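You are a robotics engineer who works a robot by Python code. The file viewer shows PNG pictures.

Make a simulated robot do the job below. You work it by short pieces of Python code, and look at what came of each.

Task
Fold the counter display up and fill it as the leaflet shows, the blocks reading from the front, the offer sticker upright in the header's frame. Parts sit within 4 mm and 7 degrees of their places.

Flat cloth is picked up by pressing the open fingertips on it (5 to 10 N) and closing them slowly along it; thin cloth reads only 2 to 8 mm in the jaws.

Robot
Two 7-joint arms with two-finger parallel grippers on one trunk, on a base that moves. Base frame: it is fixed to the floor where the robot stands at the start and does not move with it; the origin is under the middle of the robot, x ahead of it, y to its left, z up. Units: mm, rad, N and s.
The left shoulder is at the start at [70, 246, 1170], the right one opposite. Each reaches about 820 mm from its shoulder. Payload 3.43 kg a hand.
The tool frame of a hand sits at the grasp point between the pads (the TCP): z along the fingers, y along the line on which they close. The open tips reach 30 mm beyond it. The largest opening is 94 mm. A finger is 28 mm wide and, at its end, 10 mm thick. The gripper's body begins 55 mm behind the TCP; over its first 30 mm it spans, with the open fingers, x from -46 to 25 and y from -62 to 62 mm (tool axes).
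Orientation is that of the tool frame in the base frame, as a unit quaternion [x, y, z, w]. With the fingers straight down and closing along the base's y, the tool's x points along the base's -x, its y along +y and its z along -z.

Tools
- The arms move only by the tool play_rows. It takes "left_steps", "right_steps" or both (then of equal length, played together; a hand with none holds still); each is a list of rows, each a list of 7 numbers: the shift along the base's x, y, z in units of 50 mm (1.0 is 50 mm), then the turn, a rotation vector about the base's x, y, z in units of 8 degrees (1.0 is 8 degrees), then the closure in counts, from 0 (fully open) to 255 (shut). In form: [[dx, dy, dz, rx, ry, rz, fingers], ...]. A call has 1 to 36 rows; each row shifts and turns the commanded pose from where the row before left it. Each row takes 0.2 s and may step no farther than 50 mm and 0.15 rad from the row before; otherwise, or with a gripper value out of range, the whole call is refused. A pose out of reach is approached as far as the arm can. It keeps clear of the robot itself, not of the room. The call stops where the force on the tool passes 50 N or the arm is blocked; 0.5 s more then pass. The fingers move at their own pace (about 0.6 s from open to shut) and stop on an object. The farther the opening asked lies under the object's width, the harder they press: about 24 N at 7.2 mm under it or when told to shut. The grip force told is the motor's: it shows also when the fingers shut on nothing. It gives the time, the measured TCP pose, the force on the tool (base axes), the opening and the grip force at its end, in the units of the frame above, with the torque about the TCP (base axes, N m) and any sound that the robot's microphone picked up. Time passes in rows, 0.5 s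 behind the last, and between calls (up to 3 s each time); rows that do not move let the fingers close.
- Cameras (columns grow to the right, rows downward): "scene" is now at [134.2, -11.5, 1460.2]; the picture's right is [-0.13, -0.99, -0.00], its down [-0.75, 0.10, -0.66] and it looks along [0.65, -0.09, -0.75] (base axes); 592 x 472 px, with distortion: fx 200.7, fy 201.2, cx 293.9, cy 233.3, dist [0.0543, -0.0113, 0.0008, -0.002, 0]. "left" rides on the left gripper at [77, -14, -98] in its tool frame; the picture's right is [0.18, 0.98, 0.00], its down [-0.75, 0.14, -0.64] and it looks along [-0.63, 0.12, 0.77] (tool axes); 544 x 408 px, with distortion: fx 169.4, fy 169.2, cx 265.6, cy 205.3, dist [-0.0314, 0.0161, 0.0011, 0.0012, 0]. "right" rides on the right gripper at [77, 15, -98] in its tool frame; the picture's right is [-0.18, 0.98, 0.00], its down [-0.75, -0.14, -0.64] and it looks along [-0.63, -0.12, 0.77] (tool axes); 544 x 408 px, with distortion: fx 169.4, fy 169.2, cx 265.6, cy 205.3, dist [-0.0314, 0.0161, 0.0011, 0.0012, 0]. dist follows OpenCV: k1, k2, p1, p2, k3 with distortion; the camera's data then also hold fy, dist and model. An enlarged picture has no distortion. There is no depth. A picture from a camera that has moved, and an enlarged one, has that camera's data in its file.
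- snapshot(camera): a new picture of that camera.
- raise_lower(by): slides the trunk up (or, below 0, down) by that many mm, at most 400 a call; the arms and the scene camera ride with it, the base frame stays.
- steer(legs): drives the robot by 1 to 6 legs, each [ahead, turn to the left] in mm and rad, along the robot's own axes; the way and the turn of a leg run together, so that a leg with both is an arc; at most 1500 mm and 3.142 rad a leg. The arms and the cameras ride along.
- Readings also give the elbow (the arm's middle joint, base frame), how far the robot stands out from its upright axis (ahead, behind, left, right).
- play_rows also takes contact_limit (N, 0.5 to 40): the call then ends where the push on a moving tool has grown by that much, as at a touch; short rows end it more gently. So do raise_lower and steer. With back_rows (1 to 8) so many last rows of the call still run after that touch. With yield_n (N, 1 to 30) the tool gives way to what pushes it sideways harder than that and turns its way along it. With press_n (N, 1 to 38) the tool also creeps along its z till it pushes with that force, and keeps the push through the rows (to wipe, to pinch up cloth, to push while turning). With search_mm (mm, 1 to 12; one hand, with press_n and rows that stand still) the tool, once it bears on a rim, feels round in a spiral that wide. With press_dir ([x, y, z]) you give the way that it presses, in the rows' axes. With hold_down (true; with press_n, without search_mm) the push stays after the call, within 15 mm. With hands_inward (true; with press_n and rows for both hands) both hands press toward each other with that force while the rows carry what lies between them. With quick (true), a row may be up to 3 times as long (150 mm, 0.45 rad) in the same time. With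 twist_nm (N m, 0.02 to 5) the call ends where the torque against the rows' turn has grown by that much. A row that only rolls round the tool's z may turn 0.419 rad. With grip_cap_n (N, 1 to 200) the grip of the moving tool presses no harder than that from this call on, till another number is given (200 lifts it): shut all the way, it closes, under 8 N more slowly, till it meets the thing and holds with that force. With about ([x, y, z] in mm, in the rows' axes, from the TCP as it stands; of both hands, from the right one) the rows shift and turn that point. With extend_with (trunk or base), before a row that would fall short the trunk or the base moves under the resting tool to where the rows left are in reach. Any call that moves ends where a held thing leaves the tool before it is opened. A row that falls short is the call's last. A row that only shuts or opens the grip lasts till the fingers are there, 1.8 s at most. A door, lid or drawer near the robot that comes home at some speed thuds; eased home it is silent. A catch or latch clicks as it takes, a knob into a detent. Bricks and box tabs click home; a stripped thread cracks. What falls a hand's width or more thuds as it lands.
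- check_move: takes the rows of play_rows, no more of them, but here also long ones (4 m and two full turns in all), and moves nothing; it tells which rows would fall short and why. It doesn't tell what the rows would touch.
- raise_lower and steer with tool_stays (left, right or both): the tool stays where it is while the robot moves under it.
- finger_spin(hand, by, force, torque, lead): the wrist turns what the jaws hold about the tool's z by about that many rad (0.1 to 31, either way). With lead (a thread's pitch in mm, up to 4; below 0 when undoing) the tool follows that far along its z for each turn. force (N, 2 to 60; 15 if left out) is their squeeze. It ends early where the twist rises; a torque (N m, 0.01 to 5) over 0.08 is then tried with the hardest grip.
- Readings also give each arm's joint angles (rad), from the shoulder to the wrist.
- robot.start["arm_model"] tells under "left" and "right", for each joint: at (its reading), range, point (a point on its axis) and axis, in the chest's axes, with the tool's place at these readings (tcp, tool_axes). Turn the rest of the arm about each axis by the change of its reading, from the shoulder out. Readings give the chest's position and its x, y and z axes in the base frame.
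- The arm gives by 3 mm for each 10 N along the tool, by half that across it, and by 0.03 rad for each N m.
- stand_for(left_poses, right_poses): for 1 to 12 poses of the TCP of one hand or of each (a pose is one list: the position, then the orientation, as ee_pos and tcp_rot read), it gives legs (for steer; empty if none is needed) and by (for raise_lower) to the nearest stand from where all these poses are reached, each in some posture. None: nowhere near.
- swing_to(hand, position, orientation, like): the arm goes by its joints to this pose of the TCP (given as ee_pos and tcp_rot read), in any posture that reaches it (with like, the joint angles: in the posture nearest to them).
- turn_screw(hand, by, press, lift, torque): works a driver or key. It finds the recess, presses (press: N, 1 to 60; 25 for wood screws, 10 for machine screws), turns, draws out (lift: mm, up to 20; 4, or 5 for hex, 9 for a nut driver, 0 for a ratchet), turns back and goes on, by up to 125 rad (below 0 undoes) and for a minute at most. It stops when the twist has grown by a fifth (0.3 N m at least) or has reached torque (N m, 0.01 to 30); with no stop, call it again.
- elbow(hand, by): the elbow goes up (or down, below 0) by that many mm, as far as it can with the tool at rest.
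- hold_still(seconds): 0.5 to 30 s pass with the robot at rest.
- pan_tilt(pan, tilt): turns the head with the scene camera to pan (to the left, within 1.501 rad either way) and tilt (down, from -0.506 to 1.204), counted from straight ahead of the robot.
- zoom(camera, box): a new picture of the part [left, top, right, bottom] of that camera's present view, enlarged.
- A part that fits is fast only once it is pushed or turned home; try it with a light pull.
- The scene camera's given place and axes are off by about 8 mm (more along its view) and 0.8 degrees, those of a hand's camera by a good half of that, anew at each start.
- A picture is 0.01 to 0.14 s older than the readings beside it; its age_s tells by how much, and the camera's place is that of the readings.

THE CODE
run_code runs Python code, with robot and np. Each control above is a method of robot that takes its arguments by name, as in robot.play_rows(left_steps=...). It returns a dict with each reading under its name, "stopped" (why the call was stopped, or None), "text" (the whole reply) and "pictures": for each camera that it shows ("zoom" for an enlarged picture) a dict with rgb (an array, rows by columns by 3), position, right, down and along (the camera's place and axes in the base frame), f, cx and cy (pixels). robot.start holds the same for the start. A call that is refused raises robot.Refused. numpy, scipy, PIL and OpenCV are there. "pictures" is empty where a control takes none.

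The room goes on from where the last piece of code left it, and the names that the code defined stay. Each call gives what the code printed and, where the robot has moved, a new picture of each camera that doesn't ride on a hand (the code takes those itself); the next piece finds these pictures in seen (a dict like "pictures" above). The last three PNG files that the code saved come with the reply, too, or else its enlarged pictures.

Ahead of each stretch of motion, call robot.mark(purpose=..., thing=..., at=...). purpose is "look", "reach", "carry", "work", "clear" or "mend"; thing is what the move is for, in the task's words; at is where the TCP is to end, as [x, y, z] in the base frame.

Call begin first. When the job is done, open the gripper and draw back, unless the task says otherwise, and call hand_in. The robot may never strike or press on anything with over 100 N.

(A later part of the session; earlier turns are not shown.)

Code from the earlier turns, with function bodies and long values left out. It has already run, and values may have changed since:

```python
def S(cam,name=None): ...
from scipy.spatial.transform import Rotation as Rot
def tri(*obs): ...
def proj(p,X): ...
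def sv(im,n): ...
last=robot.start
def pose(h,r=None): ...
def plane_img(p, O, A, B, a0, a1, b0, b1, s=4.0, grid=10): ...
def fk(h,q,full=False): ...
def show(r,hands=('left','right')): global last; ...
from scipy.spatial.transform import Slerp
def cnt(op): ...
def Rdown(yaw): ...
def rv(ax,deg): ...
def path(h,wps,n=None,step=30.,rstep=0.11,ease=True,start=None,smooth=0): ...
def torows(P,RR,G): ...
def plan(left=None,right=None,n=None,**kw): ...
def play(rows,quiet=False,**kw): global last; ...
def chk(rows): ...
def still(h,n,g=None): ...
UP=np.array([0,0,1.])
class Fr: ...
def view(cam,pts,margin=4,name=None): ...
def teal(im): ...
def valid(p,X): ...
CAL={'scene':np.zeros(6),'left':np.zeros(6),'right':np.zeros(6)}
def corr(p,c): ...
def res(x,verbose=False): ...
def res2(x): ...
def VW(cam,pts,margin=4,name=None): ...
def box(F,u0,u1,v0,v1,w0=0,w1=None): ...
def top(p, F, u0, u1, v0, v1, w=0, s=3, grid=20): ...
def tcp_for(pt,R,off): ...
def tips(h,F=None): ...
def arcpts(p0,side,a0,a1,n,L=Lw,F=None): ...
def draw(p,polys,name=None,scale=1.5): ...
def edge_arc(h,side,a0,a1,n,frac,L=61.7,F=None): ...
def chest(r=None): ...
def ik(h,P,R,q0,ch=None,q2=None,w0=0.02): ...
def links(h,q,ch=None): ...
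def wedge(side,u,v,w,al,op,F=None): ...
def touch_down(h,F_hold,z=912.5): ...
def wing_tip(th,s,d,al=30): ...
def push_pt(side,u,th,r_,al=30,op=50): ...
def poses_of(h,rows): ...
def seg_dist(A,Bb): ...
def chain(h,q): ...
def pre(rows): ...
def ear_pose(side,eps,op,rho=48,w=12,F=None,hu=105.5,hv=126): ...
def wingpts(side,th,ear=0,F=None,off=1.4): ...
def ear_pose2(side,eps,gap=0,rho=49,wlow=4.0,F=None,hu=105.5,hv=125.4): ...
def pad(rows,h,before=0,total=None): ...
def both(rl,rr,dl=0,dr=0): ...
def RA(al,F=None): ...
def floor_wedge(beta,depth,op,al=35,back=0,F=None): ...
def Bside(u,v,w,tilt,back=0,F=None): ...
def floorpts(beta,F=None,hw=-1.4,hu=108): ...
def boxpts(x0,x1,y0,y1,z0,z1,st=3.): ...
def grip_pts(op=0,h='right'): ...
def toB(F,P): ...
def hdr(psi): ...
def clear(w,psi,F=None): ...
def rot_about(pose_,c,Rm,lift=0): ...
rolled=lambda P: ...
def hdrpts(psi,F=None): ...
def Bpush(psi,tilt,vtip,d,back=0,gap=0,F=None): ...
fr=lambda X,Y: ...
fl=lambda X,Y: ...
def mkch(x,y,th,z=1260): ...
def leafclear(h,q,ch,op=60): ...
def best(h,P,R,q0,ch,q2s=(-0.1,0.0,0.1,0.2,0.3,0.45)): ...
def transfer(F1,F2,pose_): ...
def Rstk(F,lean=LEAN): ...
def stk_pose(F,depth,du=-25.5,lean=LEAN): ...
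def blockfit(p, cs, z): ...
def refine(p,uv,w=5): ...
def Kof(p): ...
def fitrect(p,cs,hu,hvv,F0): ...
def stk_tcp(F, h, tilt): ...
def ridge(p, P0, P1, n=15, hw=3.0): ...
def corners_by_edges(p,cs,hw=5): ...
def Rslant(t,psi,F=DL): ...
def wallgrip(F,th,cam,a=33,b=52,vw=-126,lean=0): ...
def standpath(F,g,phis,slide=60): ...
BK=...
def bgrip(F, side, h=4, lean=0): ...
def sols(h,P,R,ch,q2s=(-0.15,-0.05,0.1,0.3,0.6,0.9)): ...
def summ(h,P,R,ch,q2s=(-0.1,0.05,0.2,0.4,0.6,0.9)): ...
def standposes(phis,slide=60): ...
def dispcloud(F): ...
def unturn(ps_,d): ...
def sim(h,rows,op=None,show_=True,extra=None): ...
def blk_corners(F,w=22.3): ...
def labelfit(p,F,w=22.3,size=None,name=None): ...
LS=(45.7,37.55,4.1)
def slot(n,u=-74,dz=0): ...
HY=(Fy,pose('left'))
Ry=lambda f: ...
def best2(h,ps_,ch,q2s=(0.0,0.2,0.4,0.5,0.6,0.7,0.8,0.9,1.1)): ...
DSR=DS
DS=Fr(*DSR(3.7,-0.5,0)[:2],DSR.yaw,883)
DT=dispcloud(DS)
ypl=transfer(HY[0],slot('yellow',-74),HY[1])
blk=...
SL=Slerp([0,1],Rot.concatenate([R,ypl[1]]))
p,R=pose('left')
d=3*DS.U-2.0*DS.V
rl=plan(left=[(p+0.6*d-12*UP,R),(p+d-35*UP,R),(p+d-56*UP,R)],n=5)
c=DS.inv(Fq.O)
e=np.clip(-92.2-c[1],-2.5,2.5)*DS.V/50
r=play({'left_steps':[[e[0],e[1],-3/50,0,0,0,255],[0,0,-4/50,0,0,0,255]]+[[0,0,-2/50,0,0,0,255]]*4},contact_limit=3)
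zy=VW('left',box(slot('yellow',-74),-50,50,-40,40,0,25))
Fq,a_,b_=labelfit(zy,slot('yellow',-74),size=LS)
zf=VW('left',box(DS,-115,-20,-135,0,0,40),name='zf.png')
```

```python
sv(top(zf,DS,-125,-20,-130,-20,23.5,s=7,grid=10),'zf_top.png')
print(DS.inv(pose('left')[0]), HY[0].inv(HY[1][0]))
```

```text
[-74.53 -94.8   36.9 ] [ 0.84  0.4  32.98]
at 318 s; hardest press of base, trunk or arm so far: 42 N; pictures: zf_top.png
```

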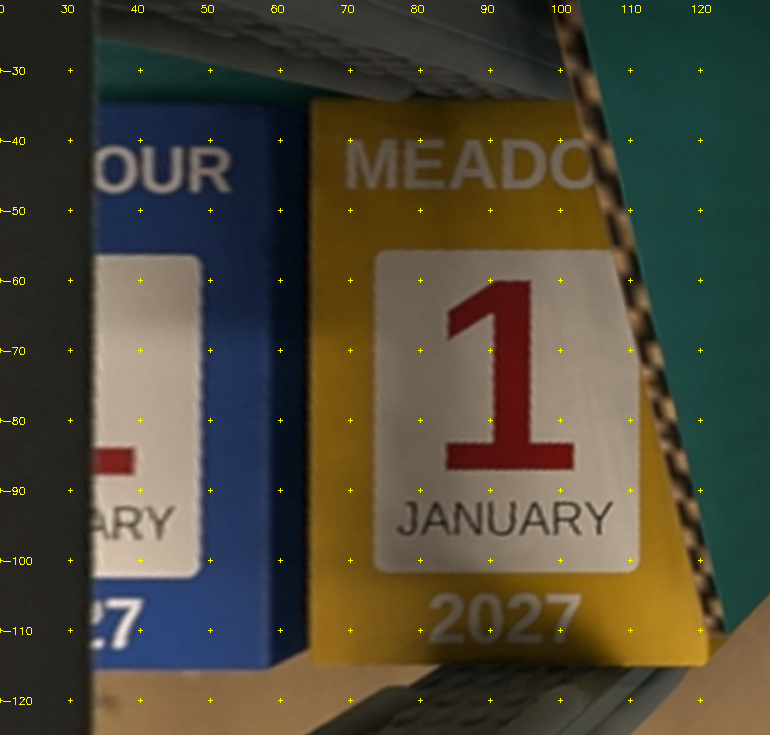

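```python
gg=bgrip(BK['green'],1,h=6); p,R=pose('left'); tot=(np.degrees((gg[1]*R.inv()).as_rotvec()[2]))%360; print(tot); Ry=lambda f: rv(UP,tot*f)*R; g=cnt(86); g2=cnt(94)
wp=[(p+[-1.5,0,26],R,g),(p+[-6,0,60],R,g),(p+[-6,5,140],Ry(0.03),g),(np.array([890,-110,1085]),Ry(0.35),g2),(np.array([960,90,1090]),Ry(0.7),g2),(np.array([972,285,1070]),gg[1],g2),(gg[0]+[0,0,85],gg[1],g2)]
rl=plan(left=wp,step=34,rstep=0.14,smooth=1); print(len(rl['left_steps']))
rl['left_steps']=[[0,0,0,0,0,0,g]]*2+rl['left_steps']
for w in rl['left_steps']: w[6]=min(w[6],g)
qe=sim('left',rl); print(links('left',qe)[3].round(0))
for dz in(60,30,0):
    qe,e=ik('left',gg[0]+[0,0,dz],gg[1],qe); print(dz,qe.round(2),leafclear('left',qe,chest(),94),links('left',qe)[3].round(0))
print(best2('left',gg,chest()))
```

```text
176.43804168330385
30
[ 773. -253.  920.] [ 1.8   0.43  0.89  1.83 -1.19 -1.12 -2.51] [97.0, 270.0, 9.0, 0.0]
[ 773. -253.  920.] [ 1.8   0.43  0.89  1.83 -1.19 -1.12 -2.51] [97.0, 270.0, 9.0, 0.0]
[ 772. -253.  935.] [ 1.83  0.44  0.9   1.85 -1.16 -1.14 -2.51] [103.0, 270.0, 10.0, 0.0]
[ 770. -253.  959.] [ 1.88  0.46  0.91  1.89 -1.11 -1.18 -2.5 ] [114.0, 270.0, 12.0, 0.0]
[ 768. -252.  990.] [ 1.95  0.48  0.94  1.93 -1.04 -1.23 -2.49] [129.0, 268.0, 14.0, 0.0]
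[ 767. -251. 1023.] [ 2.03  0.51  0.96  1.96 -0.95 -1.28 -2.45] [145.0, 262.0, 19.0, 0.0]
[ 771. -245. 1050.] [ 2.09  0.54  0.97  1.97 -0.88 -1.33 -2.43] [157.0, 253.0, 22.0, 0.0]
[ 783. -231. 1062.] [ 2.14  0.59  0.94  1.99 -0.84 -1.35 -2.35] [159.0, 234.0, 29.0, 0.0]
[ 800. -212. 1067.] [ 2.18  0.65  0.89  2.   -0.83 -1.35 -2.28] [156.0, 211.0, 33.0, 0.0]
[ 817. -193. 1070.] [ 2.22  0.7   0.85  2.   -0.82 -1.36 -2.21] [151.0, 189.0, 37.0, 0.0]
[ 834. -173. 1074.] [ 2.26  0.75  0.8   1.99 -0.81 -1.37 -2.13] [146.0, 169.0, 45.0, 0.0]
[ 851. -154. 1077.] [ 2.3   0.8   0.75  1.98 -0.8  -1.39 -2.06] [141.0, 151.0, 44.0, 0.0]
[ 868. -135. 1081.] [ 2.34  0.85  0.7   1.96 -0.79 -1.4  -1.99] [137.0, 135.0, 48.0, 0.0]
[ 884. -114. 1084.] [ 2.37  0.89  0.65  1.94 -0.78 -1.42 -1.92] [133.0, 120.0, 51.0, 0.0]
[ 896.  -91. 1085.] [ 2.42  0.94  0.6   1.93 -0.78 -1.44 -1.84] [129.0, 104.0, 59.0, 0.0]
[ 905.  -66. 1086.] [ 2.48  1.    0.54  1.93 -0.79 -1.46 -1.75] [123.0, 88.0, 70.0, 0.0]
[ 914.  -41. 1087.] [ 2.54  1.06  0.47  1.92 -0.8  -1.49 -1.67] [119.0, 75.0, 84.0, 0.0]
[ 923.  -15. 1087.] [ 2.6   1.11  0.4   1.91 -0.8  -1.52 -1.58] [117.0, 66.0, 100.0, 0.0]
[ 932.   10. 1088.] [ 2.67  1.17  0.34  1.89 -0.81 -1.56 -1.5 ] [116.0, 63.0, 116.0, 0.0]
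[ 941.   36. 1089.] [ 2.75  1.22  0.26  1.86 -0.82 -1.6  -1.41] [113.0, 65.0, 132.0, 0.0]
[ 950.   61. 1089.] [ 2.83  1.26  0.19  1.82 -0.82 -1.64 -1.32] [111.0, 69.0, 152.0, 0.0]
[ 957.   88. 1089.] [ 2.94  1.3   0.08  1.78 -0.83 -1.67 -1.24] [107.0, 72.0, 174.0, 0.0]
[ 961.  116. 1087.] [ 2.97  1.56  0.22  1.75 -0.91 -1.97 -1.01] [72.0, 74.0, 196.0, 0.0]
[ 963.  144. 1084.] [ 2.91  1.71  0.38  1.73 -0.94 -2.15 -0.86] [51.0, 74.0, 216.0, 0.0]
[ 965.  173. 1081.] [ 2.85  1.78  0.49  1.69 -0.96 -2.23 -0.75] [41.0, 76.0, 236.0, 0.0]
[ 967.  202. 1078.] [ 2.82  1.83  0.57  1.64 -0.98 -2.28 -0.67] [35.0, 79.0, 255.0, 0.0]
[ 969.  231. 1075.] [ 2.79  1.86  0.63  1.59 -1.   -2.31 -0.6 ] [31.0, 84.0, 272.0, 0.0]
[ 970.  260. 1071.] [ 2.78  1.88  0.67  1.52 -1.03 -2.32 -0.55] [27.0, 87.0, 289.0, 0.0]
[ 972.  284. 1059.] [ 2.78  1.91  0.68  1.46 -1.09 -2.29 -0.53] [19.0, 90.0, 301.0, 0.0]
[ 972.  300. 1037.] [ 2.8   1.95  0.66  1.41 -1.17 -2.24 -0.62] [3.0, 90.0, 308.0, 0.0]
[ 972.  309. 1015.] [ 2.83  1.98  0.62  1.38 -1.24 -2.18 -0.69] [-12.0, 93.0, 312.0, 0.0]
[ 972.  315. 1001.] [ 2.84  2.    0.6   1.35 -1.29 -2.15 -0.74] [-21.0, 96.0, 315.0, 0.0]
left min leaf fore/grip, display: [-21.  63.   9.] max ik err 0.0
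[ 639.  302. 1151.]
60 [ 2.86  2.03  0.56  1.33 -1.35 -2.08 -0.79] (-37, 91) [ 638.  298. 1142.]
30 [ 2.9   2.06  0.5   1.29 -1.43 -2.   -0.86] (-48, 85) [ 637.  293. 1131.]
0 [ 2.93  2.1   0.43  1.24 -1.5  -1.92 -0.92] (-46, 80) [ 638.  286. 1121.]
(0.7, 2.02, 1.24, -2.1, 40, 1329.0)
at 318 s; hardest press of base, trunk or arm so far: 42 N; pictures: none, as the robot has not moved
```

```python
def follow(h,q,wps,start,step=30,verbose=False):
    P,RR,_=path(h,wps,start=start,step=step,smooth=1); m=[]
    for i in range(len(P)):
        q,e=ik(h,P[i],RR[i],q); m.append((*leafclear(h,q,chest(),94),e,q[1],q[0]))
        if verbose: print(P[i].round(0),q.round(2),m[-1][:2],links(h,q)[3].round(0))
    return q,np.array(m)
MID=(np.array([880,-110,1085.]),gg[1])
wp1=[(p+[-1.5,0,26],R,g),(p+[-6,0,60],R,g),(p+[-6,5,140],Ry(0.03),g),(MID[0],MID[1],g2)]
q1_,m=follow('left',np.array(last['left_joint angles']),wp1,(p,R)); print('mid',q1_.round(2),links('left',q1_)[3].round(0),m[:,:2].min(0))
wp2=[(np.array([950,60,1090]),gg[1]),(np.array([972,285,1070]),gg[1]),(gg[0]+[0,0,85],gg[1]),gg]
qq=q1_.copy()
for q2 in (q1_[1],1.0,0.9,0.8,0.7,0.6,0.5,0.4,0.3,0.2):
    qq,e=ik('left',*MID,qq,q2=q2); qe,m=follow('left',qq,wp2,MID)
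    print(round(q2,2),qq.round(2),links('left',qq)[3].round(0),'-> end',qe.round(2),'min',m[:,:2].min(0),'end clear',m[-1,0],'q1max %.2f'%m[:,4].max())
```

```text
mid [ 2.65  0.44  0.2   1.96 -0.4  -0.99 -0.32] [ 707.   94. 1478.] [97. 85.]
0.44 [ 2.65  0.44  0.2   1.96 -0.4  -0.99 -0.32] [ 707.   94. 1478.] -> end [ 2.57  1.26 -0.34  1.24 -0.59 -1.   -1.33] min [ 7. 62.] end clear 7.0 q1max 2.97
1.0 [ 2.24  1.    0.84  1.96 -0.84 -1.57  0.22] [ 760.  194. 1352.] -> end [ 2.61  1.8   0.33  1.24 -1.23 -1.56 -0.98] min [-46.  62.] end clear -46.0 q1max 2.61
0.9 [ 2.4   0.9   0.64  1.96 -0.78 -1.42  0.12] [ 752.  180. 1385.] -> end [ 2.91  2.07  0.42  1.24 -1.48 -1.89 -0.92] min [-46.  62.] end clear -44.0 q1max 2.91
0.8 [ 2.5   0.8   0.5   1.96 -0.72 -1.31  0.03] [ 743.  164. 1412.] -> end [ 2.97  2.13  0.46  1.24 -1.53 -1.96 -0.92] min [-47.  62.] end clear -47.0 q1max 2.97
0.7 [ 2.56  0.7   0.39  1.96 -0.65 -1.2  -0.06] [ 734.  147. 1434.] -> end [ 2.57  1.26 -0.34  1.24 -0.59 -1.   -1.33] min [ 7. 62.] end clear 7.0 q1max 2.97
0.6 [ 2.61  0.6   0.31  1.96 -0.56 -1.11 -0.16] [ 724.  127. 1454.] -> end [ 2.57  1.26 -0.34  1.24 -0.59 -1.   -1.33] min [ 7. 62.] end clear 7.0 q1max 2.97
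0.5 [ 2.64  0.5   0.24  1.96 -0.46 -1.03 -0.26] [ 713.  107. 1470.] -> end [ 2.57  1.26 -0.34  1.24 -0.59 -1.   -1.33] min [ 7. 62.] end clear 7.0 q1max 2.97
0.4 [ 2.66  0.4   0.17  1.96 -0.35 -0.97 -0.37] [ 702.   85. 1483.] -> end [ 2.57  1.26 -0.34  1.24 -0.59 -1.   -1.33] min [ 7. 62.] end clear 7.0 q1max 2.97
0.3 [ 2.68  0.3   0.11  1.96 -0.22 -0.91 -0.5 ] [ 691.   62. 1493.] -> end [ 2.57  1.26 -0.34  1.24 -0.59 -1.   -1.33] min [ 7. 62.] end clear 7.0 q1max 2.97
0.2 [ 2.69  0.2   0.05  1.96 -0.07 -0.87 -0.63] [ 679.   38. 1500.] -> end [ 2.49  1.19 -0.36  1.24 -0.47 -0.95 -1.41] min [14. 62.] end clear 14.0 q1max 2.91
at 318 s; hardest press of base, trunk or arm so far: 42 N; pictures: none, as the robot has not moved
```

```python
def fkw(h,q):
    c,C=chest(); P,Rm=fk(h,q); return C@P+c,Rot.from_matrix(C@Rm)
qg=np.array([2.02,0.7,-0.5,1.24,0.4,-1.0,-2.1]); qg,e=ik('left',*gg,qg,q2=0.7); print(qg.round(2),e)
HOV=(gg[0]+[0,0,110],gg[1])
qq=qg.copy()
for q2 in(0.5,0.6,0.7,0.8,0.9,1.0,1.1,1.2):
    qq,e=ik('left',*HOV,qq,q2=q2); qe,m=follow('left',qq,[gg],HOV); print(q2,qq.round(2),links('left',qq)[3].round(0),'->',qe.round(2),m[-1,0])
qh,e=ik('left',*HOV,qg,q2=0.75)
for mid,f in((np.array([767,-248,1062.]),0.03),(np.array([880,-150,1075.]),0.25),(np.array([910,-100,1080.]),0.4)):
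    qa,m=follow('left',np.array(last['left_joint angles']),wp1[:3]+[(mid,Ry(f))],(p,R)); print('start',mid,qa.round(2))
    for s in np.linspace(0,1,9):
        q=qa+(qh-qa)*s; P,Rm=fkw('left',q); G=P+Rm.apply(np.vstack(grip_pts(94,'left')))
        print('   ',P.round(0),'tilt %.0f'%np.degrees(np.arccos(-Rm.apply([0,0,1])[2])),leafclear('left',q,chest(),94),'disp %.0f xmax %.0f zmin %.0f'%(DT.query(G)[0].min(),G[:,0].max(),G[:,2].min()))
```

```text
[ 2.02  0.7  -0.69  1.24  0.78 -0.9  -2.1 ] 0.004428877251038395
0.5 [ 2.21  0.5  -0.96  1.37  0.96 -1.13 -2.1 ] [ 776.  105. 1388.] -> [ 1.94  0.63 -0.76  1.24  0.99 -0.95 -2.18] 40.0
0.6 [ 2.36  0.6  -0.86  1.37  0.64 -1.04 -1.97] [ 758.  139. 1405.] -> [ 2.07  0.75 -0.65  1.24  0.64 -0.87 -2.04] 39.0
0.7 [ 2.49  0.7  -0.78  1.37  0.35 -1.01 -1.82] [ 740.  171. 1411.] -> [ 2.18  0.86 -0.56  1.24  0.32 -0.83 -1.88] 35.0
0.8 [ 2.62  0.8  -0.72  1.37  0.09 -1.02 -1.66] [ 723.  202. 1410.] -> [ 2.29  0.97 -0.48  1.24  0.02 -0.84 -1.71] 29.0
0.9 [ 2.75  0.9  -0.67  1.37 -0.14 -1.06 -1.51] [ 706.  230. 1402.] -> [ 2.39  1.08 -0.41  1.24 -0.25 -0.88 -1.54] 22.0
1.0 [ 2.88  1.   -0.64  1.37 -0.35 -1.12 -1.37] [ 691.  255. 1389.] -> [ 2.52  1.21 -0.35  1.24 -0.51 -0.97 -1.38] 12.0
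1.1 [ 2.97  1.08 -0.62  1.36 -0.47 -1.19 -1.28] [ 682.  270. 1375.] -> [ 2.63  1.31 -0.33  1.24 -0.68 -1.05 -1.28] 3.0
1.2 [ 2.97  1.11 -0.58  1.32 -0.5  -1.24 -1.25] [ 683.  274. 1365.] -> [ 2.63  1.31 -0.33  1.24 -0.68 -1.05 -1.28] 3.0
start [ 767. -248. 1062.] [ 2.12  0.54  0.98  1.98 -0.84 -1.35 -2.42]
    [ 767. -248. 1062.] tilt 0 (165, 256) disp 32 xmax 831 zmin 1032
    [ 809. -198. 1033.] tilt 7 (150, 204) disp 1 xmax 902 zmin 999
    [ 848. -143. 1011.] tilt 12 (128, 158) disp 4 xmax 969 zmin 978
    [885. -82. 997.] tilt 15 (106, 123) disp 11 xmax 1017 zmin 963
    [918. -14. 989.] tilt 15 (92, 91) disp 71 xmax 1047 zmin 952
    [945.  60. 988.] tilt 14 (95, 58) disp 122 xmax 1062 zmin 950
    [965. 140. 994.] tilt 11 (99, 78) disp 188 xmax 1067 zmin 956
    [ 974.  226. 1006.] tilt 6 (100, 105) disp 255 xmax 1050 zmin 971
    [ 972.  315. 1026.] tilt 0 (99, 90) disp 320 xmax 1035 zmin 996
start [ 880. -150. 1075.] [ 2.26  0.8   0.76  1.88 -0.79 -1.41 -2.13]
    [ 880. -150. 1075.] tilt 0 (137, 157) disp 42 xmax 979 zmin 1045
    [ 892. -108. 1044.] tilt 7 (118, 129) disp 18 xmax 1011 zmin 1011
    [ 905.  -62. 1020.] tilt 12 (101, 109) disp 40 xmax 1033 zmin 987
    [ 919.  -11. 1002.] tilt 15 (91, 92) disp 74 xmax 1048 zmin 967
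    [934.  44. 991.] tilt 16 (90, 57) disp 109 xmax 1057 zmin 954
    [948. 104. 987.] tilt 14 (90, 52) disp 154 xmax 1064 zmin 948
    [961. 170. 991.] tilt 11 (92, 86) disp 209 xmax 1061 zmin 952
    [ 969.  241. 1004.] tilt 6 (94, 102) disp 263 xmax 1043 zmin 968
    [ 972.  315. 1026.] tilt 0 (99, 90) disp 320 xmax 1035 zmin 996
start [ 910. -100. 1080.] [ 2.37  0.89  0.61  1.86 -0.77 -1.41 -1.82]
    [ 910. -100. 1080.] tilt 0 (131, 119) disp 63 xmax 1015 zmin 1050
    [ 915.  -63. 1049.] tilt 7 (113, 101) disp 61 xmax 1029 zmin 1018
    [ 921.  -23. 1025.] tilt 11 (99, 91) disp 78 xmax 1043 zmin 991
    [ 929.   22. 1007.] tilt 14 (93, 72) disp 101 xmax 1050 zmin 970
    [939.  71. 995.] tilt 15 (90, 48) disp 130 xmax 1057 zmin 956
    [949. 125. 990.] tilt 14 (89, 55) disp 171 xmax 1062 zmin 950
    [959. 184. 993.] tilt 11 (90, 90) disp 219 xmax 1055 zmin 954
    [ 968.  248. 1004.] tilt 6 (93, 101) disp 267 xmax 1038 zmin 969
    [ 972.  315. 1026.] tilt 0 (99, 90) disp 320 xmax 1035 zmin 996
at 318 s; hardest press of base, trunk or arm so far: 42 N; pictures: none, as the robot has not moved
```

```python
wpa=[(p+[-1.5,0,26],R,g),(p+[-6,0,60],R,g),(p+[-6,5,140],Ry(0.03),g),(np.array([900,-110,1075.]),gg[1],g2),(np.array([958,50,1045.]),gg[1],g2),(np.array([972,270,1035.]),gg[1],g2),(HOV[0],gg[1],g2)]
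P,RR,G=path('left',wpa,step=34,rstep=0.146,smooth=1,ease=False); rows_=[[0,0,0,0,0,0,g]]*2+torows(P,RR,G)
for w in rows_: w[6]=min(w[6],g)
print(len(rows_),max(np.linalg.norm(w[3:6])*np.radians(8) for w in rows_))
rl={'left_steps':rows_}; qe=sim('left',rl)
```

```text
40 0.14416260012027465
[ 773. -253.  920.] [ 1.8   0.43  0.89  1.83 -1.19 -1.12 -2.51] [97.0, 270.0, 9.0, 0.0]
[ 773. -253.  920.] [ 1.8   0.43  0.89  1.83 -1.19 -1.12 -2.51] [97.0, 270.0, 9.0, 0.0]
[ 771. -253.  953.] [ 1.87  0.46  0.91  1.88 -1.12 -1.17 -2.5 ] [112.0, 270.0, 12.0, 0.0]
[ 768. -253.  987.] [ 1.95  0.48  0.93  1.92 -1.04 -1.23 -2.49] [127.0, 268.0, 14.0, 0.0]
[ 767. -251. 1020.] [ 2.02  0.51  0.96  1.95 -0.96 -1.28 -2.45] [144.0, 262.0, 19.0, 0.0]
[ 769. -248. 1047.] [ 2.09  0.53  0.97  1.97 -0.88 -1.33 -2.43] [157.0, 256.0, 22.0, 0.0]
[ 773. -243. 1059.] [ 2.13  0.54  0.95  1.98 -0.84 -1.33 -2.33] [164.0, 245.0, 28.0, 0.0]
[ 779. -236. 1061.] [ 2.16  0.55  0.92  1.98 -0.83 -1.32 -2.22] [166.0, 234.0, 28.0, 0.0]
[ 785. -230. 1062.] [ 2.19  0.56  0.88  1.98 -0.82 -1.3  -2.11] [168.0, 223.0, 29.0, 0.0]
[ 792. -223. 1063.] [ 2.22  0.57  0.85  1.99 -0.81 -1.28 -2.  ] [169.0, 215.0, 30.0, 0.0]
[ 798. -216. 1063.] [ 2.25  0.58  0.81  1.99 -0.79 -1.26 -1.9 ] [169.0, 207.0, 30.0, 0.0]
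[ 805. -210. 1064.] [ 2.28  0.58  0.78  1.99 -0.78 -1.25 -1.79] [170.0, 201.0, 31.0, 0.0]
[ 811. -203. 1065.] [ 2.3   0.59  0.74  1.99 -0.77 -1.23 -1.69] [171.0, 197.0, 32.0, 0.0]
[ 817. -196. 1066.] [ 2.33  0.59  0.7   1.99 -0.75 -1.21 -1.58] [171.0, 195.0, 33.0, 0.0]
[ 824. -190. 1066.] [ 2.36  0.59  0.66  1.98 -0.74 -1.19 -1.48] [171.0, 193.0, 33.0, 0.0]
[ 830. -183. 1067.] [ 2.38  0.59  0.62  1.98 -0.72 -1.18 -1.38] [171.0, 188.0, 34.0, 0.0]
[ 837. -176. 1068.] [ 2.41  0.58  0.59  1.98 -0.7  -1.16 -1.28] [171.0, 182.0, 35.0, 0.0]
[ 843. -169. 1069.] [ 2.43  0.58  0.55  1.97 -0.68 -1.14 -1.18] [171.0, 175.0, 35.0, 0.0]
[ 849. -163. 1069.] [ 2.46  0.57  0.51  1.96 -0.66 -1.12 -1.08] [170.0, 169.0, 36.0, 0.0]
[ 856. -156. 1070.] [ 2.48  0.56  0.47  1.96 -0.63 -1.11 -0.98] [170.0, 163.0, 37.0, 0.0]
[ 862. -149. 1071.] [ 2.5   0.55  0.43  1.95 -0.6  -1.09 -0.89] [170.0, 156.0, 38.0, 0.0]
[ 869. -143. 1071.] [ 2.52  0.53  0.39  1.94 -0.58 -1.07 -0.79] [169.0, 141.0, 38.0, 0.0]
[ 875. -136. 1072.] [ 2.54  0.52  0.35  1.93 -0.54 -1.06 -0.7 ] [169.0, 128.0, 39.0, 0.0]
[ 881. -129. 1073.] [ 2.55  0.5   0.31  1.92 -0.51 -1.04 -0.61] [168.0, 116.0, 40.0, 0.0]
[ 888. -123. 1074.] [ 2.57  0.49  0.27  1.91 -0.48 -1.03 -0.52] [168.0, 106.0, 41.0, 0.0]
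[ 894. -115. 1074.] [ 2.58  0.47  0.24  1.9  -0.44 -1.01 -0.43] [167.0, 97.0, 41.0, 0.0]
[ 902. -102. 1073.] [ 2.59  0.47  0.19  1.89 -0.42 -1.   -0.36] [161.0, 86.0, 41.0, 0.0]
[ 912.  -76. 1069.] [ 2.61  0.52  0.14  1.89 -0.45 -1.   -0.41] [147.0, 75.0, 41.0, 0.0]
[ 924.  -45. 1063.] [ 2.63  0.58  0.07  1.88 -0.48 -1.   -0.47] [133.0, 74.0, 46.0, 0.0]
[ 935.  -14. 1057.] [ 2.65  0.65  0.01  1.86 -0.51 -1.01 -0.53] [122.0, 83.0, 55.0, 0.0]
[ 946.   17. 1051.] [ 2.66  0.71 -0.04  1.83 -0.54 -1.02 -0.59] [116.0, 85.0, 71.0, 0.0]
[ 955.   49. 1046.] [ 2.69  0.77 -0.1   1.8  -0.56 -1.04 -0.65] [114.0, 90.0, 95.0, 0.0]
[ 960.   82. 1044.] [ 2.74  0.82 -0.17  1.77 -0.57 -1.06 -0.71] [111.0, 78.0, 122.0, 0.0]
[ 962.  115. 1042.] [ 2.8   0.87 -0.25  1.75 -0.58 -1.08 -0.78] [108.0, 74.0, 150.0, 0.0]
[ 964.  149. 1041.] [ 2.86  0.91 -0.33  1.71 -0.59 -1.1  -0.85] [104.0, 77.0, 180.0, 0.0]
[ 966.  182. 1039.] [ 2.91  0.95 -0.41  1.67 -0.59 -1.12 -0.92] [101.0, 90.0, 205.0, 0.0]
[ 969.  216. 1037.] [ 2.96  0.99 -0.48  1.61 -0.58 -1.14 -1.  ] [98.0, 92.0, 233.0, 0.0]
[ 970.  249. 1035.] [ 2.97  1.   -0.54  1.54 -0.53 -1.15 -1.11] [95.0, 92.0, 262.0, 0.0]
[ 972.  282. 1032.] [ 2.97  1.02 -0.59  1.46 -0.48 -1.16 -1.21] [91.0, 91.0, 291.0, 0.0]
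[ 972.  315. 1026.] [ 2.97  1.06 -0.63  1.37 -0.45 -1.18 -1.29] [84.0, 90.0, 320.0, 0.0]
left min leaf fore/grip, display: [84. 74.  9.] max ik err 0.0
at 318 s; hardest press of base, trunk or arm so far: 42 N; pictures: none, as the robot has not moved
```

```python
HOV=(gg[0]+[0,0,80],gg[1])
wpa=[(p+[-1.5,0,26],R,g),(p+[-6,0,60],R,g),(p+[-6,5,140],Ry(0.05),g),(np.array([915,-80,1070.]),gg[1],g2),(np.array([962,60,1025.]),gg[1],g2),(np.array([972,240,1003.]),gg[1],g2),(HOV[0],gg[1],g2)]
P,RR,G=path('left',wpa,step=44,rstep=0.148,smooth=1,ease=False); rows_=[[0,0,0,0,0,0,g]]*2+torows(P,RR,G)
for w in rows_: w[6]=min(w[6],g)
print(len(rows_),max(np.linalg.norm(w[3:6])*np.radians(8) for w in rows_))
rl={'left_steps':rows_}; qe=sim('left',rl,show_=False); print(qe.round(2),leafclear('left',qe,chest(),94)); assert len(rows_)<=36
c=robot.check_move(**rl); print(c['text'][:300]); assert 'every row' in c['text']
robot.mark(purpose='reach',thing='green block',at=[float(x) for x in gg[0]])
r=play(rl); print(r['left_elbow'],leafclear('left',np.array(r['left_joint angles']),chest(),94))
```

```text
35 0.14492485826718945
left min leaf fore/grip, display: [59. 71.  9.] max ik err 0.0
[ 2.97  1.16 -0.6   1.35 -0.57 -1.16 -1.25] (59, 95)
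every row is in reach
t 325.5 stopped: None
left [968.9 314.2 994. ] F [ 0.  -0.5 -0.3] T [0.0, 0.01, -0.03] open 92.3 g 0.0 q [2.72, 0.98, -0.63, 1.36, -0.24, -1.0, -1.48]
right [ 523.1 -559.5 1080.1] F [ 0.1 -0.1  0.9] T [0.0, -0.03, 0.02] open 86.3 g 0.0 q [2.09, 1.48, 1.08, 2.35, -0.92, -1.89, -2.49]
  >> left joints allow a turn about the tool's z of: [1.745, -5.236]
  >> hardest press of base, trunk or arm so far: 42 N
  >> stops so far: 2, the hardest at 81 N
[705.9, 244.5, 1383.6] (69, 92)
at 326 s; hardest press of base, trunk or arm so far: 42 N; pictures: scene
```

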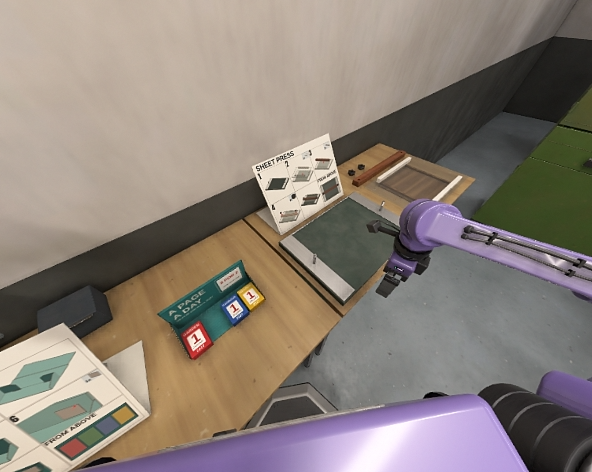

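```python
r=robot.elbow(hand='left',by=18); show(r,('left',)); print(r['left_elbow'])
zg=VW('left',box(BK['green'],-55,55,-45,45,0,25),name='zg.png')
Fq,a_,b_=labelfit(zg,BK['green'],size=LS); print(BK['green'].inv(Fq.O).round(1),np.degrees(Fq.yaw-BK['green'].yaw),a_,b_,labelfit(zg,BK['green']))
pl=corr(S('left','left.png'),CAL['left'])
BK['green']=Fr(*Fq.O[:2],Fq.yaw,880.2); gg=bgrip(BK['green'],1,h=7)
rl=plan(left=[(gg[0]+[0,0,35],gg[1]),gg],step=20,smooth=1); sim('left',rl)
```

```text
t 326.3 stopped: None
left [968.8 313.8 995.1] F [0.  1.1 0.4] T [0.0, 0.03, -0.01] open 92.3 g 0.0 q [2.65, 0.92, -0.65, 1.36, -0.12, -0.97, -1.56]
  >> hardest press of base, trunk or arm so far: 42 N
  >> stops so far: 2, the hardest at 81 N
[718.3, 226.9, 1388.6]
[-1.8  0.5  1.1] 0.0 45.7 37.5 (array([-5.81,  0.06], dtype=float32), np.float32(46.0), np.float32(37.75), np.float32(-0.0))
[969. 314. 987.] [ 2.63  0.93 -0.63  1.36 -0.13 -0.96 -1.56] [67.0, 92.0, 311.0, 0.0]
[970. 315. 974.] [ 2.59  0.96 -0.6   1.34 -0.14 -0.94 -1.57] [59.0, 89.0, 310.0, 0.0]
[970. 315. 956.] [ 2.53  0.99 -0.56  1.32 -0.16 -0.91 -1.57] [47.0, 86.0, 310.0, 0.0]
[970. 316. 939.] [ 2.47  1.02 -0.51  1.29 -0.17 -0.89 -1.58] [37.0, 82.0, 310.0, 0.0]
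[970. 316. 926.] [ 2.42  1.04 -0.47  1.27 -0.18 -0.87 -1.58] [29.0, 80.0, 310.0, 0.0]
[970. 316. 917.] [ 2.38  1.06 -0.44  1.25 -0.19 -0.86 -1.58] [24.0, 78.0, 309.0, 0.0]
left min leaf fore/grip, display: [ 24.  78. 309.] max ik err 0.0
at 326 s; hardest press of base, trunk or arm so far: 42 N; pictures: scene, zg.png, left.png
```

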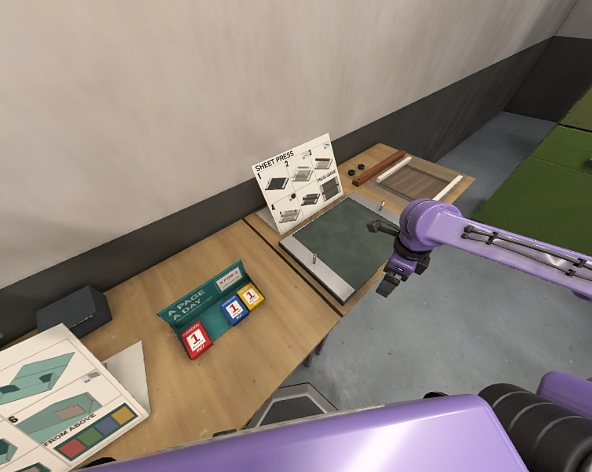

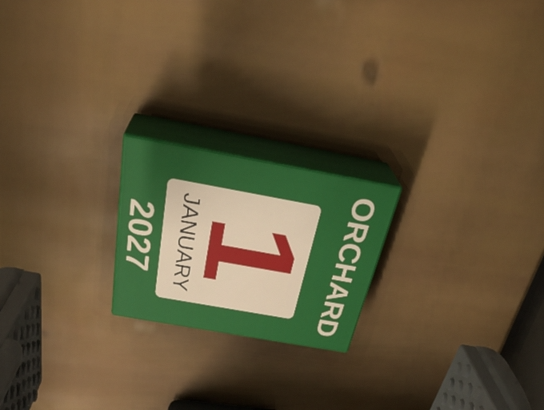

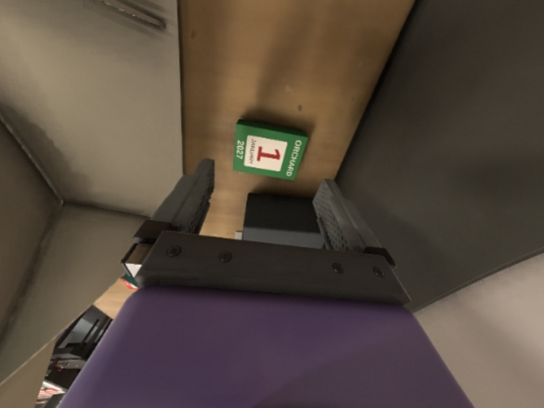

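```python
r=play(rl); print(leafclear('left',np.array(r['left_joint angles']),chest(),94))
zg=VW('left',box(BK['green'],-50,50,-40,40,0,25)); Fq=labelfit(zg,BK['green'],size=LS)[0]; c=Fq.inv(pose('left')[0]); print(c.round(1))
assert abs(c[0])<4.5 and abs(c[1])<5 and 28<c[2]<41
r=play(still('left',2,255))
zg=VW('left',box(BK['green'],-50,50,-40,40,0,25),name='zg.png'); Fq=labelfit(zg,BK['green'],size=LS)[0]; HG=(Fq,pose('left')); print(Fq.inv(pose('left')[0]).round(1))
p,R=pose('left'); gpl=transfer(Fq,slot('green',-74),(p,R)); print(gpl[0])
blk=np.array([R.inv().apply(Fq(u,v,w)-p) for u in np.linspace(-40,40,17) for v in np.linspace(-28,28,13) for w in(0,22)])
wp=[(p+[0,0,45],R),(p+[-3,-25,105],R),(np.array([962,90,1045.]),gpl[1]),(np.array([880,-90,1072.]),gpl[1]),(gpl[0]+[-8,0,148],gpl[1]),(gpl[0]+[-4,0,36],gpl[1])]
rl=plan(left=wp,step=32,smooth=2); sim('left',rl,op=80,extra=blk); chk(rl)
```

```text
t 328.0 stopped: None
left [974.1 316.5 918.1] F [0.2 0.7 0. ] T [-0.01, 0.0, 0.0] open 92.3 g 0.1 q [2.37, 1.06, -0.43, 1.24, -0.19, -0.88, -1.58]
right [ 523.5 -558.7 1078.4] F [-0.1  0.3 -0.6] T [0.02, -0.02, 0.0] open 86.3 g 0.0 q [2.09, 1.48, 1.08, 2.35, -0.92, -1.89, -2.49]
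  >> left joints allow a turn about the tool's z of: [1.745, -5.236]
  >> hardest press of base, trunk or arm so far: 42 N
  >> stops so far: 2, the hardest at 81 N
(24, 78)
[ 3.   1.3 34.6]
t 328.9 stopped: None
left [973.6 316.5 917.9] F [-0.8 -0.2  0.7] T [0.01, 0.0, -0.01] open 79.1 g 24.3 q [2.37, 1.06, -0.43, 1.24, -0.19, -0.88, -1.58]
right [ 523.3 -558.7 1078.4] F [-0.4 -0.3 -0.1] T [-0.02, 0.0, -0.04] open 86.3 g 0.0 q [2.09, 1.48, 1.08, 2.35, -0.92, -1.89, -2.49]
  >> left joints allow a turn about the tool's z of: [1.745, -5.236]
  >> hardest press of base, trunk or arm so far: 42 N
  >> stops so far: 2, the hardest at 81 N
[ 0.8  1.1 35.6]
[ 761.51 -127.56  918.61]
[974. 316. 934.] [ 2.43  1.03 -0.48  1.26 -0.18 -0.89 -1.57] [35.0, 87.0, 311.0, 0.0]
[973. 313. 955.] [ 2.51  0.99 -0.54  1.31 -0.16 -0.92 -1.56] [49.0, 93.0, 309.0, 0.0]
[972. 306. 981.] [ 2.59  0.93 -0.6   1.36 -0.14 -0.94 -1.55] [66.0, 98.0, 303.0, 0.0]
[ 971.  292. 1005.] [ 2.65  0.87 -0.63  1.42 -0.12 -0.96 -1.52] [82.0, 97.0, 293.0, 0.0]
[ 970.  270. 1020.] [ 2.68  0.8  -0.63  1.49 -0.11 -0.95 -1.48] [94.0, 92.0, 276.0, 0.0]
[ 969.  242. 1028.] [ 2.68  0.74 -0.61  1.56 -0.1  -0.93 -1.43] [101.0, 91.0, 252.0, 0.0]
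[ 967.  211. 1032.] [ 2.67  0.68 -0.57  1.62 -0.09 -0.9  -1.37] [106.0, 91.0, 226.0, 0.0]
[ 966.  180. 1035.] [ 2.66  0.62 -0.53  1.67 -0.08 -0.88 -1.31] [110.0, 91.0, 201.0, 0.0]
[ 964.  149. 1039.] [ 2.64  0.56 -0.48  1.71 -0.06 -0.86 -1.26] [114.0, 84.0, 177.0, 0.0]
[ 962.  118. 1042.] [ 2.63  0.5  -0.43  1.74 -0.04 -0.85 -1.2 ] [117.0, 81.0, 151.0, 0.0]
[ 957.   88. 1046.] [ 2.62  0.44 -0.39  1.78 -0.01 -0.84 -1.14] [118.0, 80.0, 125.0, 0.0]
[ 947.   59. 1050.] [ 2.62  0.38 -0.35  1.83  0.   -0.82 -1.1 ] [117.0, 80.0, 100.0, 0.0]
[ 935.   31. 1054.] [ 2.64  0.32 -0.3   1.88  0.02 -0.8  -1.05] [115.0, 71.0, 75.0, 0.0]
[ 922.    3. 1058.] [ 2.65  0.26 -0.25  1.92  0.04 -0.79 -1.  ] [117.0, 64.0, 54.0, 0.0]
[ 909.  -25. 1062.] [ 2.66  0.2  -0.2   1.95  0.07 -0.78 -0.95] [125.0, 53.0, 43.0, 0.0]
[ 896.  -53. 1066.] [ 2.67  0.15 -0.15  1.98  0.1  -0.78 -0.89] [137.0, 46.0, 36.0, 0.0]
[ 879.  -76. 1069.] [ 2.68  0.1  -0.09  2.02  0.12 -0.77 -0.85] [148.0, 51.0, 31.0, 0.0]
[ 856.  -93. 1070.] [ 2.72  0.05 -0.04  2.07  0.14 -0.74 -0.81] [155.0, 61.0, 32.0, 0.0]
[ 829. -105. 1070.] [ 2.76  0.01  0.01  2.15  0.16 -0.71 -0.78] [159.0, 70.0, 31.0, 0.0]
[ 800. -114. 1068.] [ 2.8  -0.02  0.06  2.23  0.17 -0.66 -0.74] [165.0, 79.0, 29.0, 0.0]
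[ 776. -121. 1061.] [ 2.82 -0.05  0.12  2.29  0.19 -0.61 -0.72] [171.0, 92.0, 25.0, 0.0]
[ 761. -126. 1045.] [ 2.79 -0.08  0.15  2.32  0.19 -0.54 -0.72] [170.0, 98.0, 19.0, 0.0]
[ 756. -127. 1020.] [ 2.71 -0.1   0.16  2.32  0.17 -0.44 -0.74] [164.0, 97.0, 20.0, 0.0]
[ 756. -128.  993.] [ 2.61 -0.11  0.15  2.3   0.15 -0.35 -0.76] [157.0, 93.0, 16.0, 0.0]
[ 757. -128.  971.] [ 2.53 -0.12  0.14  2.27  0.13 -0.29 -0.78] [154.0, 92.0, 15.0, 0.0]
[ 758. -128.  955.] [ 2.47 -0.13  0.14  2.25  0.12 -0.24 -0.8 ] [151.0, 91.0, 15.0, 0.0]
left min leaf fore/grip, display: [35. 46. 15.] max ik err 0.0
CHECK: every row is in reach
at 329 s; hardest press of base, trunk or arm so far: 42 N; pictures: scene, zg.png
```

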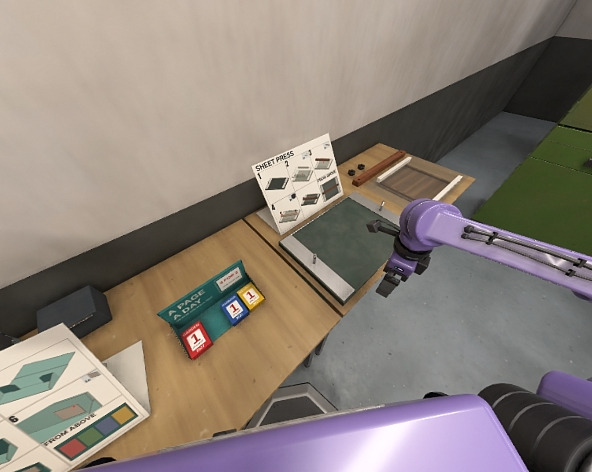

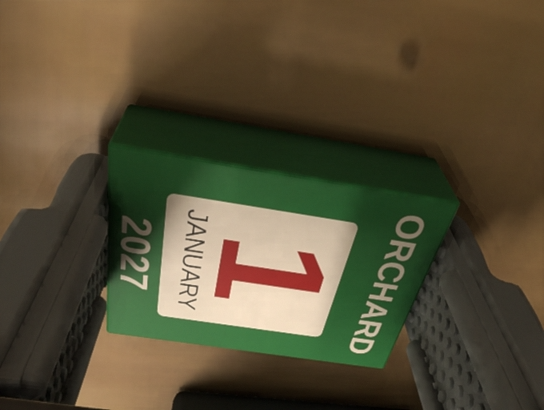

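```python
MIDG=(np.array([925,-15,1060.]),gpl[1])
wp1=[(p+[0,0,45],R),(p+[-3,-25,105],R),(np.array([962,90,1045.]),gpl[1]),MIDG]
wp2=[(np.array([860,-100,1072.]),gpl[1]),(gpl[0]+[-8,0,148],gpl[1]),(gpl[0]+[-4,0,36],gpl[1])]
qm,m=follow('left',np.array(last['left_joint angles']),wp1,(p,R)); qq=qm.copy()
for q2 in (qm[1]-0.15,qm[1],0.35,0.45,0.55,0.65,0.75):
    qq,e=ik('left',*MIDG,qq,q2=q2); qe,m=follow('left',qq,wp2+[gpl],MIDG)
    print(round(q2,2),links('left',qq)[3].round(0),'-> end',qe.round(2),'min',m[:,:2].min(0),'q2min %.2f q1max %.2f'%(m[:,3].min(),m[:,4].max()))
```

```text
0.09 [ 690.    7. 1489.] -> end [ 2.34 -0.18  0.1   2.19  0.43 -0.17 -1.12] min [128.  45.] q2min -0.22 q1max 2.85
0.24 [ 698.   49. 1489.] -> end [ 2.33 -0.13  0.11  2.19  0.1  -0.16 -0.82] min [127.  45.] q2min -0.13 q1max 2.84
0.35 [ 703.   80. 1484.] -> end [ 2.33 -0.1   0.13  2.19 -0.14 -0.16 -0.6 ] min [126.  45.] q2min -0.10 q1max 2.83
0.45 [ 708.  106. 1476.] -> end [ 2.32 -0.07  0.14  2.19 -0.34 -0.17 -0.42] min [124.  45.] q2min -0.07 q1max 2.81
0.55 [ 712.  130. 1465.] -> end [ 2.32 -0.03  0.15  2.19 -0.54 -0.19 -0.23] min [122.  45.] q2min -0.03 q1max 2.79
0.65 [ 716.  154. 1452.] -> end [ 2.31  0.02  0.17  2.19 -0.75 -0.22 -0.03] min [120.  45.] q2min 0.02 q1max 2.77
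0.75 [ 720.  175. 1436.] -> end [ 2.3   0.1   0.2   2.19 -0.97 -0.29  0.19] min [117.  45.] q2min 0.10 q1max 2.73
at 329 s; hardest press of base, trunk or arm so far: 42 N; pictures: none, as the robot has not moved
```

```python
robot.mark(purpose='carry',thing='green block',at=[float(x) for x in gpl[0]])
rl=plan(left=wp1,step=32,smooth=2); r=play(rl,quiet=True); print(r['stopped'],np.round(r['left_joint angles'],2),r['left_elbow'],r['left_opening'])
qq=np.array(r['left_joint angles']); assert qq[1]>0.18
for q2 in (0.6,0.8,0.9,1.0,1.1):
    qq,e=ik('left',*MIDG,qq,q2=q2); qe,m=follow('left',qq,wp2+[gpl],MIDG)
    print(round(q2,2),links('left',qq)[3].round(0),'-> end',qe.round(2),'min',m[:,:2].min(0),'q2min %.2f q1max %.2f'%(m[:,3].min(),m[:,4].max()))
```

```text
None [ 2.63  0.23 -0.22  1.92  0.08 -0.79 -0.99] [698.2, 46.6, 1488.2] 79.1
0.6 [ 714.  142. 1459.] -> end [ 2.32 -0.01  0.16  2.19 -0.64 -0.2  -0.13] min [121.  45.] q2min -0.01 q1max 2.78
0.8 [ 721.  185. 1427.] -> end [ 2.28  0.16  0.23  2.19 -1.09 -0.35  0.3 ] min [115.  45.] q2min 0.16 q1max 2.72
0.9 [ 724.  204. 1407.] -> end [ 2.23  0.34  0.31  2.19 -1.27 -0.53  0.47] min [110.  45.] q2min 0.34 q1max 2.67
1.0 [ 727.  221. 1385.] -> end [ 2.17  0.5   0.4   2.19 -1.35 -0.71  0.55] min [90. 45.] q2min 0.50 q1max 2.61
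1.1 [ 729.  235. 1360.] -> end [ 2.09  0.63  0.5   2.19 -1.4  -0.86  0.59] min [71. 45.] q2min 0.63 q1max 2.53
at 333 s; hardest press of base, trunk or arm so far: 42 N; pictures: scene
```

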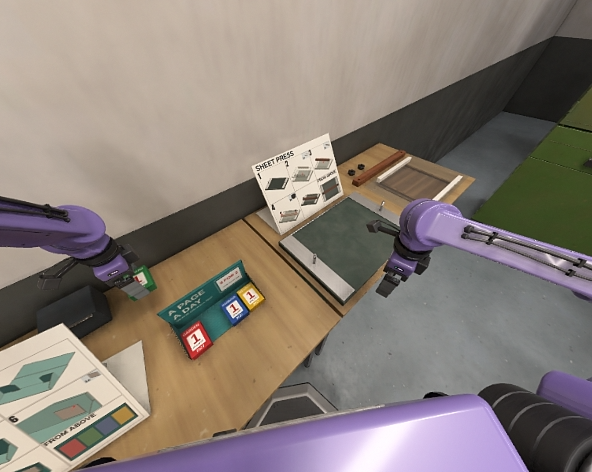

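```python
r=robot.elbow(hand='left',by=-12); last=r; print(np.round(r['left_joint angles'],2),r['left_elbow'])
if r['left_joint angles'][1]>0.25:
    r=robot.elbow(hand='left',by=-(r['left_elbow'][2]-1395)); last=r; print(np.round(r['left_joint angles'],2),r['left_elbow'],r['left_ee_pos'])
    rl=plan(left=wp2,step=30,smooth=2); qe=sim('left',rl,op=80,extra=blk,show_=False); print(qe.round(2)); pre(rl)
```

```text
[ 2.66  0.4  -0.14  1.91 -0.22 -0.84 -0.75] [703.2, 94.5, 1479.0]
[ 2.65  0.92  0.19  1.91 -0.77 -1.24 -0.2 ] [723.5, 207.7, 1401.3] [921.0, -14.5, 1057.6]
left min leaf fore/grip, display: [108.  44.  15.] max ik err 0.0
[ 2.34  0.43  0.35  2.25 -1.16 -0.65  0.43]
left qend [ 2.34  0.43  0.35  2.25 -1.16 -0.65  0.43] q2min 0.43 err 0.0 elbow [ 757.   58. 1424.]
min arm-arm axis distance 442 rows 13
CHECK: every row is in reach
at 335 s; hardest press of base, trunk or arm so far: 42 N; pictures: scene
```

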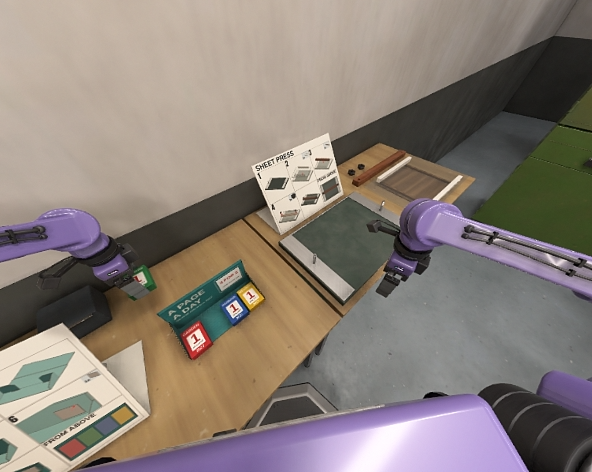

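```python
r=play(rl)
zg=VW('left',box(slot('green',-78,dz=36),-50,50,-40,40,0,25)); Fq,a_,b_=labelfit(zg,slot('green',-78,dz=36),size=LS); print('green',DS.inv(Fq.O).round(1),np.degrees(Fq.yaw-DS.yaw),a_,b_)
zf=VW('left',box(DS,-120,-5,50,135,0,30),name='zf.png')
Fr2,a_,b_=labelfit(zf,slot('red',-76),size=LS); print('red',DS.inv(Fr2.O).round(1),np.degrees(Fr2.yaw-DS.yaw),a_,b_,labelfit(zf,slot('red',-76),w=23))
sv(top(zf,DS,-125,10,30,140,0,s=6,grid=10),'zf_top.png')
```

```text
t 338.5 stopped: None
left [ 758.9 -126.6  955.8] F [ 0.2  0.4 -0.1] T [-0.01, -0.01, 0.01] open 79.1 g 24.3 q [2.34, 0.42, 0.34, 2.25, -1.16, -0.64, 0.42]
right [ 523.3 -558.8 1078.3] F [ 0.4  0.1 -1.2] T [-0.01, 0.02, -0.03] open 86.3 g 0.0 q [2.09, 1.48, 1.08, 2.35, -0.92, -1.89, -2.49]
  >> left joints allow a turn about the tool's z of: [3.665, -4.189]
  >> hardest press of base, trunk or arm so far: 42 N
  >> stops so far: 2, the hardest at 81 N
green [-74.6  29.7  37.4] 0.0 45.7 37.5
red [-77.1  94.7   1.8] 0.0 45.7 37.5 (array([-5.12,  3.  ], dtype=float32), np.float32(45.875), np.float32(37.875), np.float32(-0.0))
at 339 s; hardest press of base, trunk or arm so far: 42 N; pictures: scene, zf.png, zf_top.png
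```

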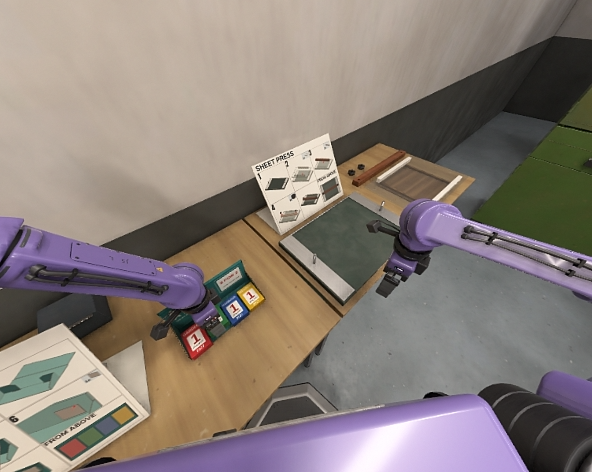

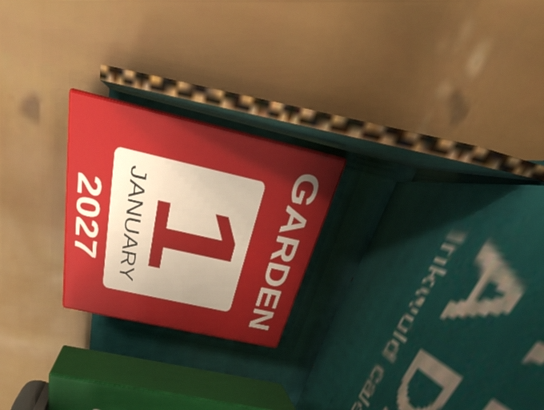

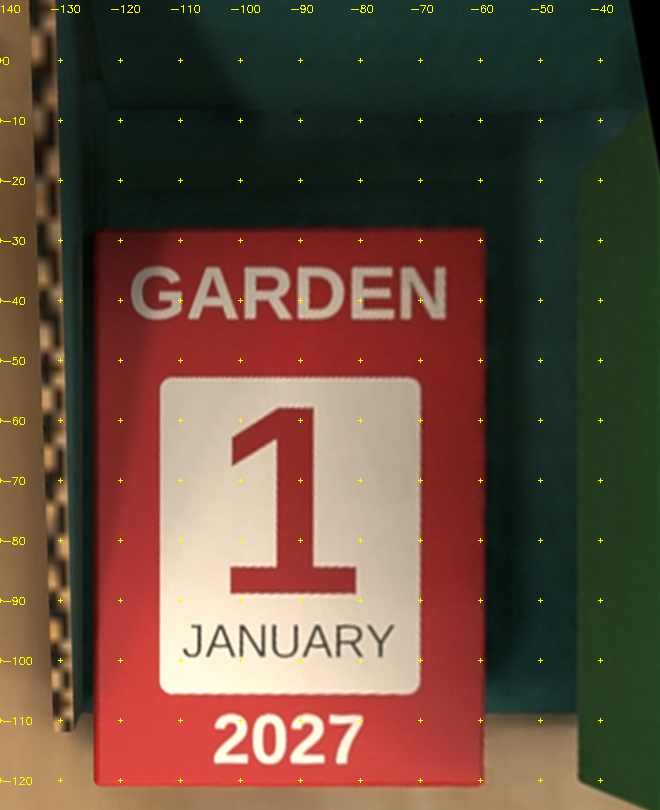

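```python
p,R=pose('left'); d=-1.0*DS.U+3.4*DS.V
rl=plan(left=[(p+d-8*UP,R),(p+d-11*UP,R)],n=2,ease=False); r=play(rl,quiet=True)
zg=VW('left',box(DS,-120,-25,0,130,22,50)); Fq=labelfit(zg,slot('green',-76,dz=26),size=LS)[0]; Fr2=labelfit(zg,Fr(*DS(-77,94.7,0)[:2],DS.yaw,883),size=LS)[0]; cg,cr2=DS.inv(Fq.O),DS.inv(Fr2.O); print(cg.round(1),cr2.round(1))
e=np.clip(cr2[1]-61.3-cg[1],-2.5,2.5)*DS.V/50; n=int((cg[2]-cr2[2]-4)//5)
r=play({'left_steps':[[e[0],e[1],-3/50,0,0,0,255]]+[[0,0,-5/50,0,0,0,255]]*n+[[0,0,-2/50,0,0,0,255]]*5},contact_limit=3)
zg=VW('left',box(DS,-120,-25,-10,130,22,25),name='zg.png'); Fq=labelfit(zg,slot('green',-76),size=LS)[0]; Fr2=labelfit(zg,Fr(*DS(-77,94.7,0)[:2],DS.yaw,883),size=LS)[0]; print(DS.inv(Fq.O).round(1),DS.inv(Fr2.O).round(1))
```

```text
[-76.2  33.5  26.9] [-77.7  94.6   2.5]
t 341.6 stopped: stopped in row 8 (left hand): the force on the tool changed by as much as was asked; the commanded pose now lies on the row's line, as far along as the tool got
left [ 758.7 -124.7  920.3] F [0.3 0.  0.7] T [-0.05, 0.03, -0.01] open 79.1 g 24.1 q [2.24, 0.37, 0.32, 2.21, -1.3, -0.55, 0.49]
right [ 523.2 -558.8 1078.2] F [ 1.1 -0.3  0.2] T [0.01, -0.05, 0.01] open 86.3 g 0.1 q [2.09, 1.48, 1.08, 2.35, -0.92, -1.89, -2.49]
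  >> left joints allow a turn about the tool's z of: [3.665, -4.538]
  >> hardest press of base, trunk or arm so far: 42 N
  >> stops so far: 2, the hardest at 81 N
  >> stopped in row 8 (left hand): the force on the tool changed by as much as was asked; the commanded pose now lies on the row's line, as far along as the tool got
[-74.   33.1   2.2] [-76.4  95.4   1.7]
at 342 s; hardest press of base, trunk or arm so far: 42 N; pictures: scene, zg.png
```

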